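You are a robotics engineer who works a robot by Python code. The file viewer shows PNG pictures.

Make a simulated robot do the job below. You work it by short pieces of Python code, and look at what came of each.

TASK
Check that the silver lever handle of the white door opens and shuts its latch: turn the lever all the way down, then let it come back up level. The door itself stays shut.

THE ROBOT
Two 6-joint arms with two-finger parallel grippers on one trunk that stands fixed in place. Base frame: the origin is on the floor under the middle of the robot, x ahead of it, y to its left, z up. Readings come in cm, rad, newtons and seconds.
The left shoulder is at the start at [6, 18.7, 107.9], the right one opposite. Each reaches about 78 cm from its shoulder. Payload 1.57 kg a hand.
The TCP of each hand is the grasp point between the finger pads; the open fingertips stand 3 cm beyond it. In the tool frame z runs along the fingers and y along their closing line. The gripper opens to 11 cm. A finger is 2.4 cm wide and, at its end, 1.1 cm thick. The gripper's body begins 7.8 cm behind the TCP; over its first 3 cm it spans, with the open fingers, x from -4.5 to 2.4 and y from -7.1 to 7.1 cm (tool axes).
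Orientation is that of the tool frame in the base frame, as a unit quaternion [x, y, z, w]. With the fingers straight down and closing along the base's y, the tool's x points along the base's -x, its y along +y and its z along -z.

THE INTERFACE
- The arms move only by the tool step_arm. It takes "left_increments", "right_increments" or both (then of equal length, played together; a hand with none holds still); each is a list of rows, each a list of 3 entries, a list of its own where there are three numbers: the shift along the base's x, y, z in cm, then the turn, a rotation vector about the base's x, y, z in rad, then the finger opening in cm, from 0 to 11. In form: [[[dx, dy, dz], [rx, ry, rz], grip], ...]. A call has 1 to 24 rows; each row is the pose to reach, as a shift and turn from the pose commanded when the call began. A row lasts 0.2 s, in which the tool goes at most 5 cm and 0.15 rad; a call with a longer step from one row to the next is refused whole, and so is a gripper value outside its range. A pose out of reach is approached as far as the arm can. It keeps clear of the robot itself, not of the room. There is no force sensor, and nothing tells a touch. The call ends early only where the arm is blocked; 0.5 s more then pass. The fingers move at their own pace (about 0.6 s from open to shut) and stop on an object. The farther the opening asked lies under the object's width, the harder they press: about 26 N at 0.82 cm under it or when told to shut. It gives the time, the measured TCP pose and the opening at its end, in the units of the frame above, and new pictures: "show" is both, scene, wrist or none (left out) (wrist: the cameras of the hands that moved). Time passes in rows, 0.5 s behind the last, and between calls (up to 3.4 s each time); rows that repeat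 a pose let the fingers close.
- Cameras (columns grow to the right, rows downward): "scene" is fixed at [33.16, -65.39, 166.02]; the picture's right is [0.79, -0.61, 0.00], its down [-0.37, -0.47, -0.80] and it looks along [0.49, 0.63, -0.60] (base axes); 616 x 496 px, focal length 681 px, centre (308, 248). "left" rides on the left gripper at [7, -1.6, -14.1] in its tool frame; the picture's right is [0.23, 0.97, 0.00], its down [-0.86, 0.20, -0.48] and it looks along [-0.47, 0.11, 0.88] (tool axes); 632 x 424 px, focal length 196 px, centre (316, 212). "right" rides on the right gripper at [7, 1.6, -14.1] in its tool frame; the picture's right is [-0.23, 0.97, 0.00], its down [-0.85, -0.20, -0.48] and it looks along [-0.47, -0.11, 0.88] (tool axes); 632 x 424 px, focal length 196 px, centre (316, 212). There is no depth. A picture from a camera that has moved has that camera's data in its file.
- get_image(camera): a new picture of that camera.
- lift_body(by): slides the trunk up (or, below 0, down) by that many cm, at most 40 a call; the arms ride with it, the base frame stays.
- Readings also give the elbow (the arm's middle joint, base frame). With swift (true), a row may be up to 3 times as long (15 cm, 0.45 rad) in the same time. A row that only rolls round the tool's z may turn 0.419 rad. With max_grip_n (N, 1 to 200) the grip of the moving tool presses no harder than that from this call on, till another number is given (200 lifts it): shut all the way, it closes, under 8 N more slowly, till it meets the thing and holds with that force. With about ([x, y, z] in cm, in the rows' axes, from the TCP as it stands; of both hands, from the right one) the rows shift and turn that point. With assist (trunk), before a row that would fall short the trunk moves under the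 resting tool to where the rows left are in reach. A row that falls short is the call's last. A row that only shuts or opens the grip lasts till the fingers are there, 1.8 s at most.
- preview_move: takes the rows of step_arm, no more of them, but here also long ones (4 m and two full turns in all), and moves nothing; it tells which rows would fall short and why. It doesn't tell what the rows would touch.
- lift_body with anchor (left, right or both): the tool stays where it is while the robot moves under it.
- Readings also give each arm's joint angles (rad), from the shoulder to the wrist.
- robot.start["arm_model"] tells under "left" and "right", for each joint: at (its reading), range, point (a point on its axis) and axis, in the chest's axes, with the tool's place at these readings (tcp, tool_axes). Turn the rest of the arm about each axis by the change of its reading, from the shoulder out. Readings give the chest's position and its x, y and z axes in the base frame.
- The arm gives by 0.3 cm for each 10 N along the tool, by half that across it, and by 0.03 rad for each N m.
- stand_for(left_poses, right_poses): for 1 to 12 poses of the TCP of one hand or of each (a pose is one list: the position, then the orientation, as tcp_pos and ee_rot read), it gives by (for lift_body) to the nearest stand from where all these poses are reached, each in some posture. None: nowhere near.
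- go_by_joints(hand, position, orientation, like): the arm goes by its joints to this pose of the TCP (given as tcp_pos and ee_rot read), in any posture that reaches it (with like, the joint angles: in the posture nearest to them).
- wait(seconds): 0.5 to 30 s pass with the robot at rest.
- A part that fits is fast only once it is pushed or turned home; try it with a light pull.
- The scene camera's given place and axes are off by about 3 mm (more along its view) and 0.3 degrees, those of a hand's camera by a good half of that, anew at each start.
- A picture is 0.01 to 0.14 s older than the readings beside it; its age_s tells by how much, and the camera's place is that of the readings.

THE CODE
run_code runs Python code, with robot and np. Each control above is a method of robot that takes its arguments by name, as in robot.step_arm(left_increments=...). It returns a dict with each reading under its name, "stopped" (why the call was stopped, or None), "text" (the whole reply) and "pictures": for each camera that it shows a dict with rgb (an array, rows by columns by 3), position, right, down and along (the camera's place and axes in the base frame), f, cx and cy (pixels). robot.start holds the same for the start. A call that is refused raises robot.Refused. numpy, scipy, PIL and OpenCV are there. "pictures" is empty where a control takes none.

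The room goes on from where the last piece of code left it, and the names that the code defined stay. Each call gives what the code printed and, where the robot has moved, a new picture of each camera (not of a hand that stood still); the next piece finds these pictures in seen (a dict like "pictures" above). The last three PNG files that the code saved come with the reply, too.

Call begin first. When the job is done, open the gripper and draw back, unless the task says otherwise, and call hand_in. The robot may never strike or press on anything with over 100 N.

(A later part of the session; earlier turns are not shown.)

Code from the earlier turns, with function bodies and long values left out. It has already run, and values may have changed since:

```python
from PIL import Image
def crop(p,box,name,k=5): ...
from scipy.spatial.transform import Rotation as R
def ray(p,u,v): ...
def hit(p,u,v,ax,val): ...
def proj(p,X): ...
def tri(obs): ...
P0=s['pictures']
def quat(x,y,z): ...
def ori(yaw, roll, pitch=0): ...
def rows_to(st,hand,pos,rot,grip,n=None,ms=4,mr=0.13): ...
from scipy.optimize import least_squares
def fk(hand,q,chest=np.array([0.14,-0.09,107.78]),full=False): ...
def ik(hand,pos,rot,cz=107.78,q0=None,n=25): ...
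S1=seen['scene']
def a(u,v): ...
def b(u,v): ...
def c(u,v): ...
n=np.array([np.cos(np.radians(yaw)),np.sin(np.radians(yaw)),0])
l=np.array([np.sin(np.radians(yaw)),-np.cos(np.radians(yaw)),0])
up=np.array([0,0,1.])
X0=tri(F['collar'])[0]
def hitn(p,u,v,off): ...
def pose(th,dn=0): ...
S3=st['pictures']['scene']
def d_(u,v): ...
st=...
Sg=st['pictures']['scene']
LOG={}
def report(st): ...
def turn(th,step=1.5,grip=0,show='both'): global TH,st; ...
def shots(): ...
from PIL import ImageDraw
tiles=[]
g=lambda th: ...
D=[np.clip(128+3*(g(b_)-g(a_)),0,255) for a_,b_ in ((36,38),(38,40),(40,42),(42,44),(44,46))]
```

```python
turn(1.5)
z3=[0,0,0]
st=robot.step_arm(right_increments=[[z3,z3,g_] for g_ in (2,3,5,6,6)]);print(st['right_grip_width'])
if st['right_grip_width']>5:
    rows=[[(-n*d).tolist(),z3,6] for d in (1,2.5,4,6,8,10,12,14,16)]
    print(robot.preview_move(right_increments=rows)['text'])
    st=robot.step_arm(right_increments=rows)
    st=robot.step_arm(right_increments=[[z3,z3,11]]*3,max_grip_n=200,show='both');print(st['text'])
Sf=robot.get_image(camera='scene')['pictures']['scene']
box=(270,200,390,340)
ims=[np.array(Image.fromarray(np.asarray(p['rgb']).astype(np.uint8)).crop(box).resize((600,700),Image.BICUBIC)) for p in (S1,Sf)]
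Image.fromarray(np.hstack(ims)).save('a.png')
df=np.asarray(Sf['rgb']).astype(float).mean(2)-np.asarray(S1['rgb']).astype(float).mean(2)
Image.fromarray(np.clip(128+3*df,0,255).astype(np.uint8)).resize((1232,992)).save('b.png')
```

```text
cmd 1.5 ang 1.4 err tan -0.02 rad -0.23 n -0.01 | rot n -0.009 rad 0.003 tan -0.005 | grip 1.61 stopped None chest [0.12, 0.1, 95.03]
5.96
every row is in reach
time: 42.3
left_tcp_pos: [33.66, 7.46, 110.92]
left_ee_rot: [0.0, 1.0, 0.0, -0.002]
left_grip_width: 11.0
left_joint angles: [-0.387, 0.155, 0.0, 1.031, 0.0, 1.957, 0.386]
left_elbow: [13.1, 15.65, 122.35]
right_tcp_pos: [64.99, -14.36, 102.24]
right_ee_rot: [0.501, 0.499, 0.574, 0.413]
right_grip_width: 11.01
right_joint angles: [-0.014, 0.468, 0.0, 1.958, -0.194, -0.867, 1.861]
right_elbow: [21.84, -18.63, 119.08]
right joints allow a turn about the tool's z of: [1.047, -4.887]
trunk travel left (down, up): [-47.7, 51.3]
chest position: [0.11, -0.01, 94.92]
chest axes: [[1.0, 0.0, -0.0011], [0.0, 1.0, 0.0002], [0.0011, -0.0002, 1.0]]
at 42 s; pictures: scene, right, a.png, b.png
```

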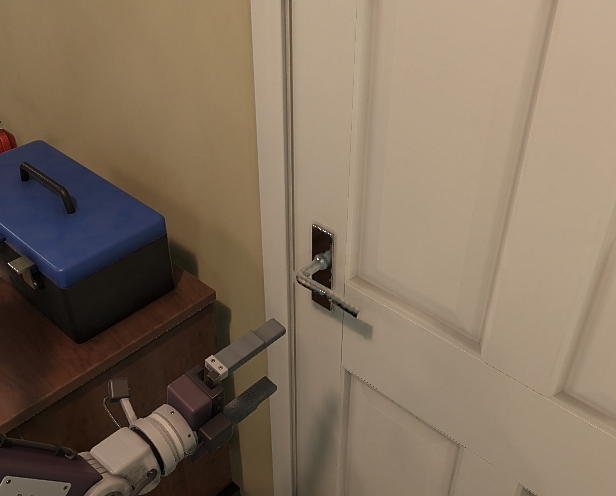

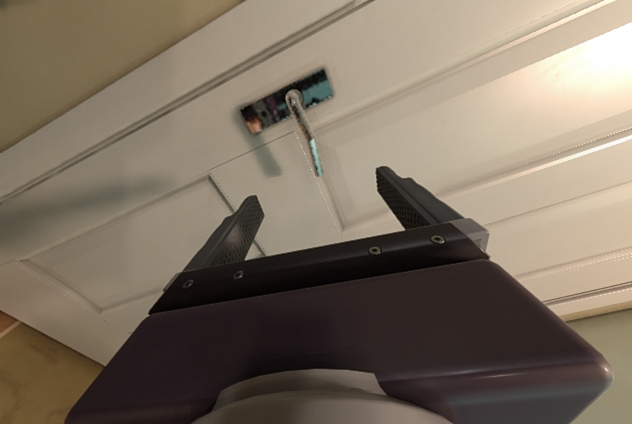

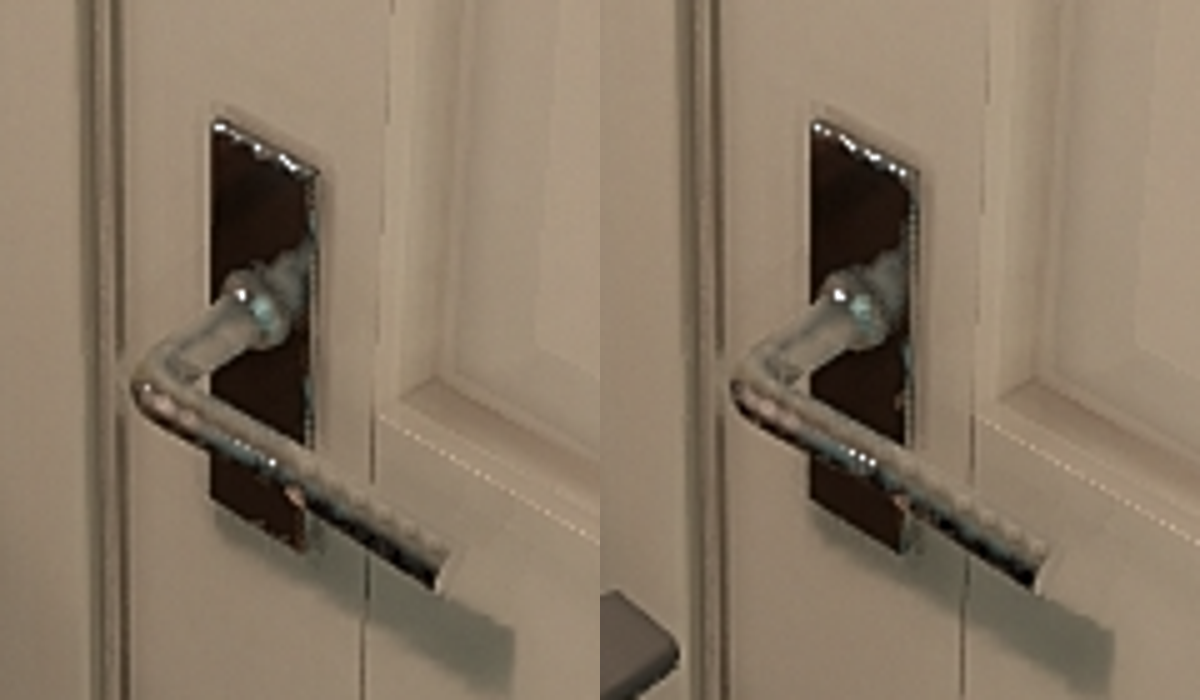

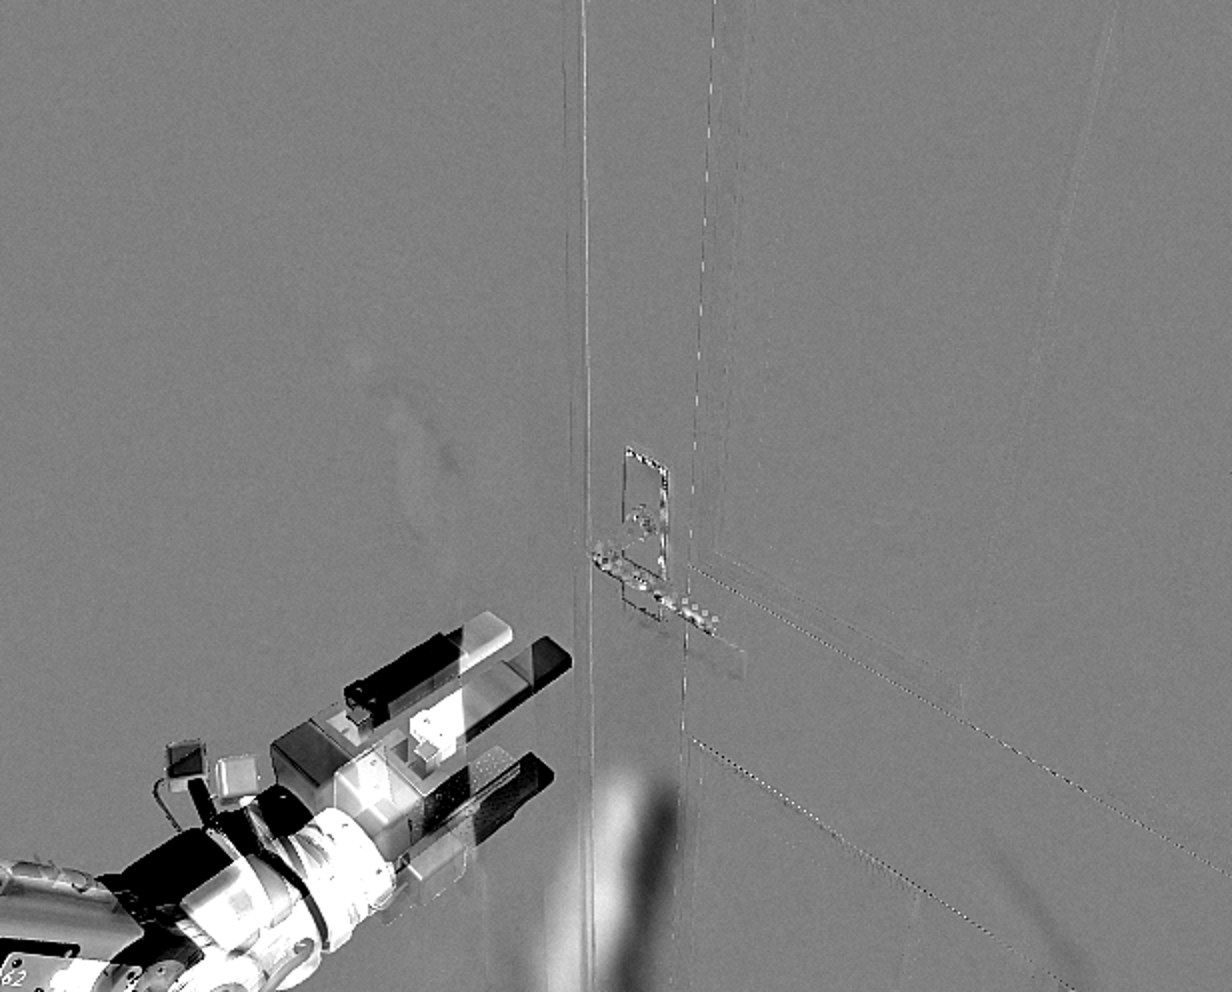

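```python
from scipy.ndimage import gaussian_filter, shift as ndshift
def gray(p): return np.asarray(p['rgb']).astype(float).mean(2)
def shift_x(p,box):
    x0,y0,x1,y1=box
    A=gaussian_filter(gray(S1),1.0);B=gaussian_filter(gray(p),1.0)
    def f(v): return (ndshift(A[y0-5:y1+5,x0-5:x1+5],(0,v[0]),order=3,mode='nearest')[5:-5,5:-5]*v[1]+v[2]-B[y0:y1,x0:x1]).ravel()
    return least_squares(f,[0.01,1,0],diff_step=None).x[0]
pxcm=(proj(S1,X0-n+4*up)-proj(S1,X0+4*up))[0];print('px per cm outward',pxcm)
seq=[('start',P0['scene']),('open',S3),('grip',Sg)]+[(t,LOG[t]['pictures']['scene']) for t in (5,15,20,24,30,36,42,46,25,10,3,1.5)]+[('final',Sf)]
for nm,p in seq: print(nm,[round(10*shift_x(p,b_)/pxcm,2) for b_ in ((306,230,317,250),(345,20,380,200))],'mm')
```

```text
px per cm outward -4.532369353597687
start [np.float64(0.09), np.float64(0.23)] mm
open [np.float64(-0.0), np.float64(0.0)] mm
grip [np.float64(0.01), np.float64(0.01)] mm
5 [np.float64(0.21), np.float64(0.3)] mm
15 [np.float64(0.59), np.float64(0.78)] mm
20 [np.float64(0.47), np.float64(0.62)] mm
24 [np.float64(0.76), np.float64(0.97)] mm
30 [np.float64(0.07), np.float64(0.02)] mm
36 [np.float64(0.08), np.float64(0.05)] mm
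42 [np.float64(0.25), np.float64(0.4)] mm
46 [np.float64(0.24), np.float64(0.35)] mm
25 [np.float64(0.29), np.float64(0.39)] mm
10 [np.float64(0.84), np.float64(1.11)] mm
3 [np.float64(0.49), np.float64(0.66)] mm
1.5 [np.float64(0.41), np.float64(0.51)] mm
final [np.float64(0.31), np.float64(0.46)] mm
at 42 s; pictures: none, as the robot has not moved
```

Request:
hand_in()

```text
Handed in.
```

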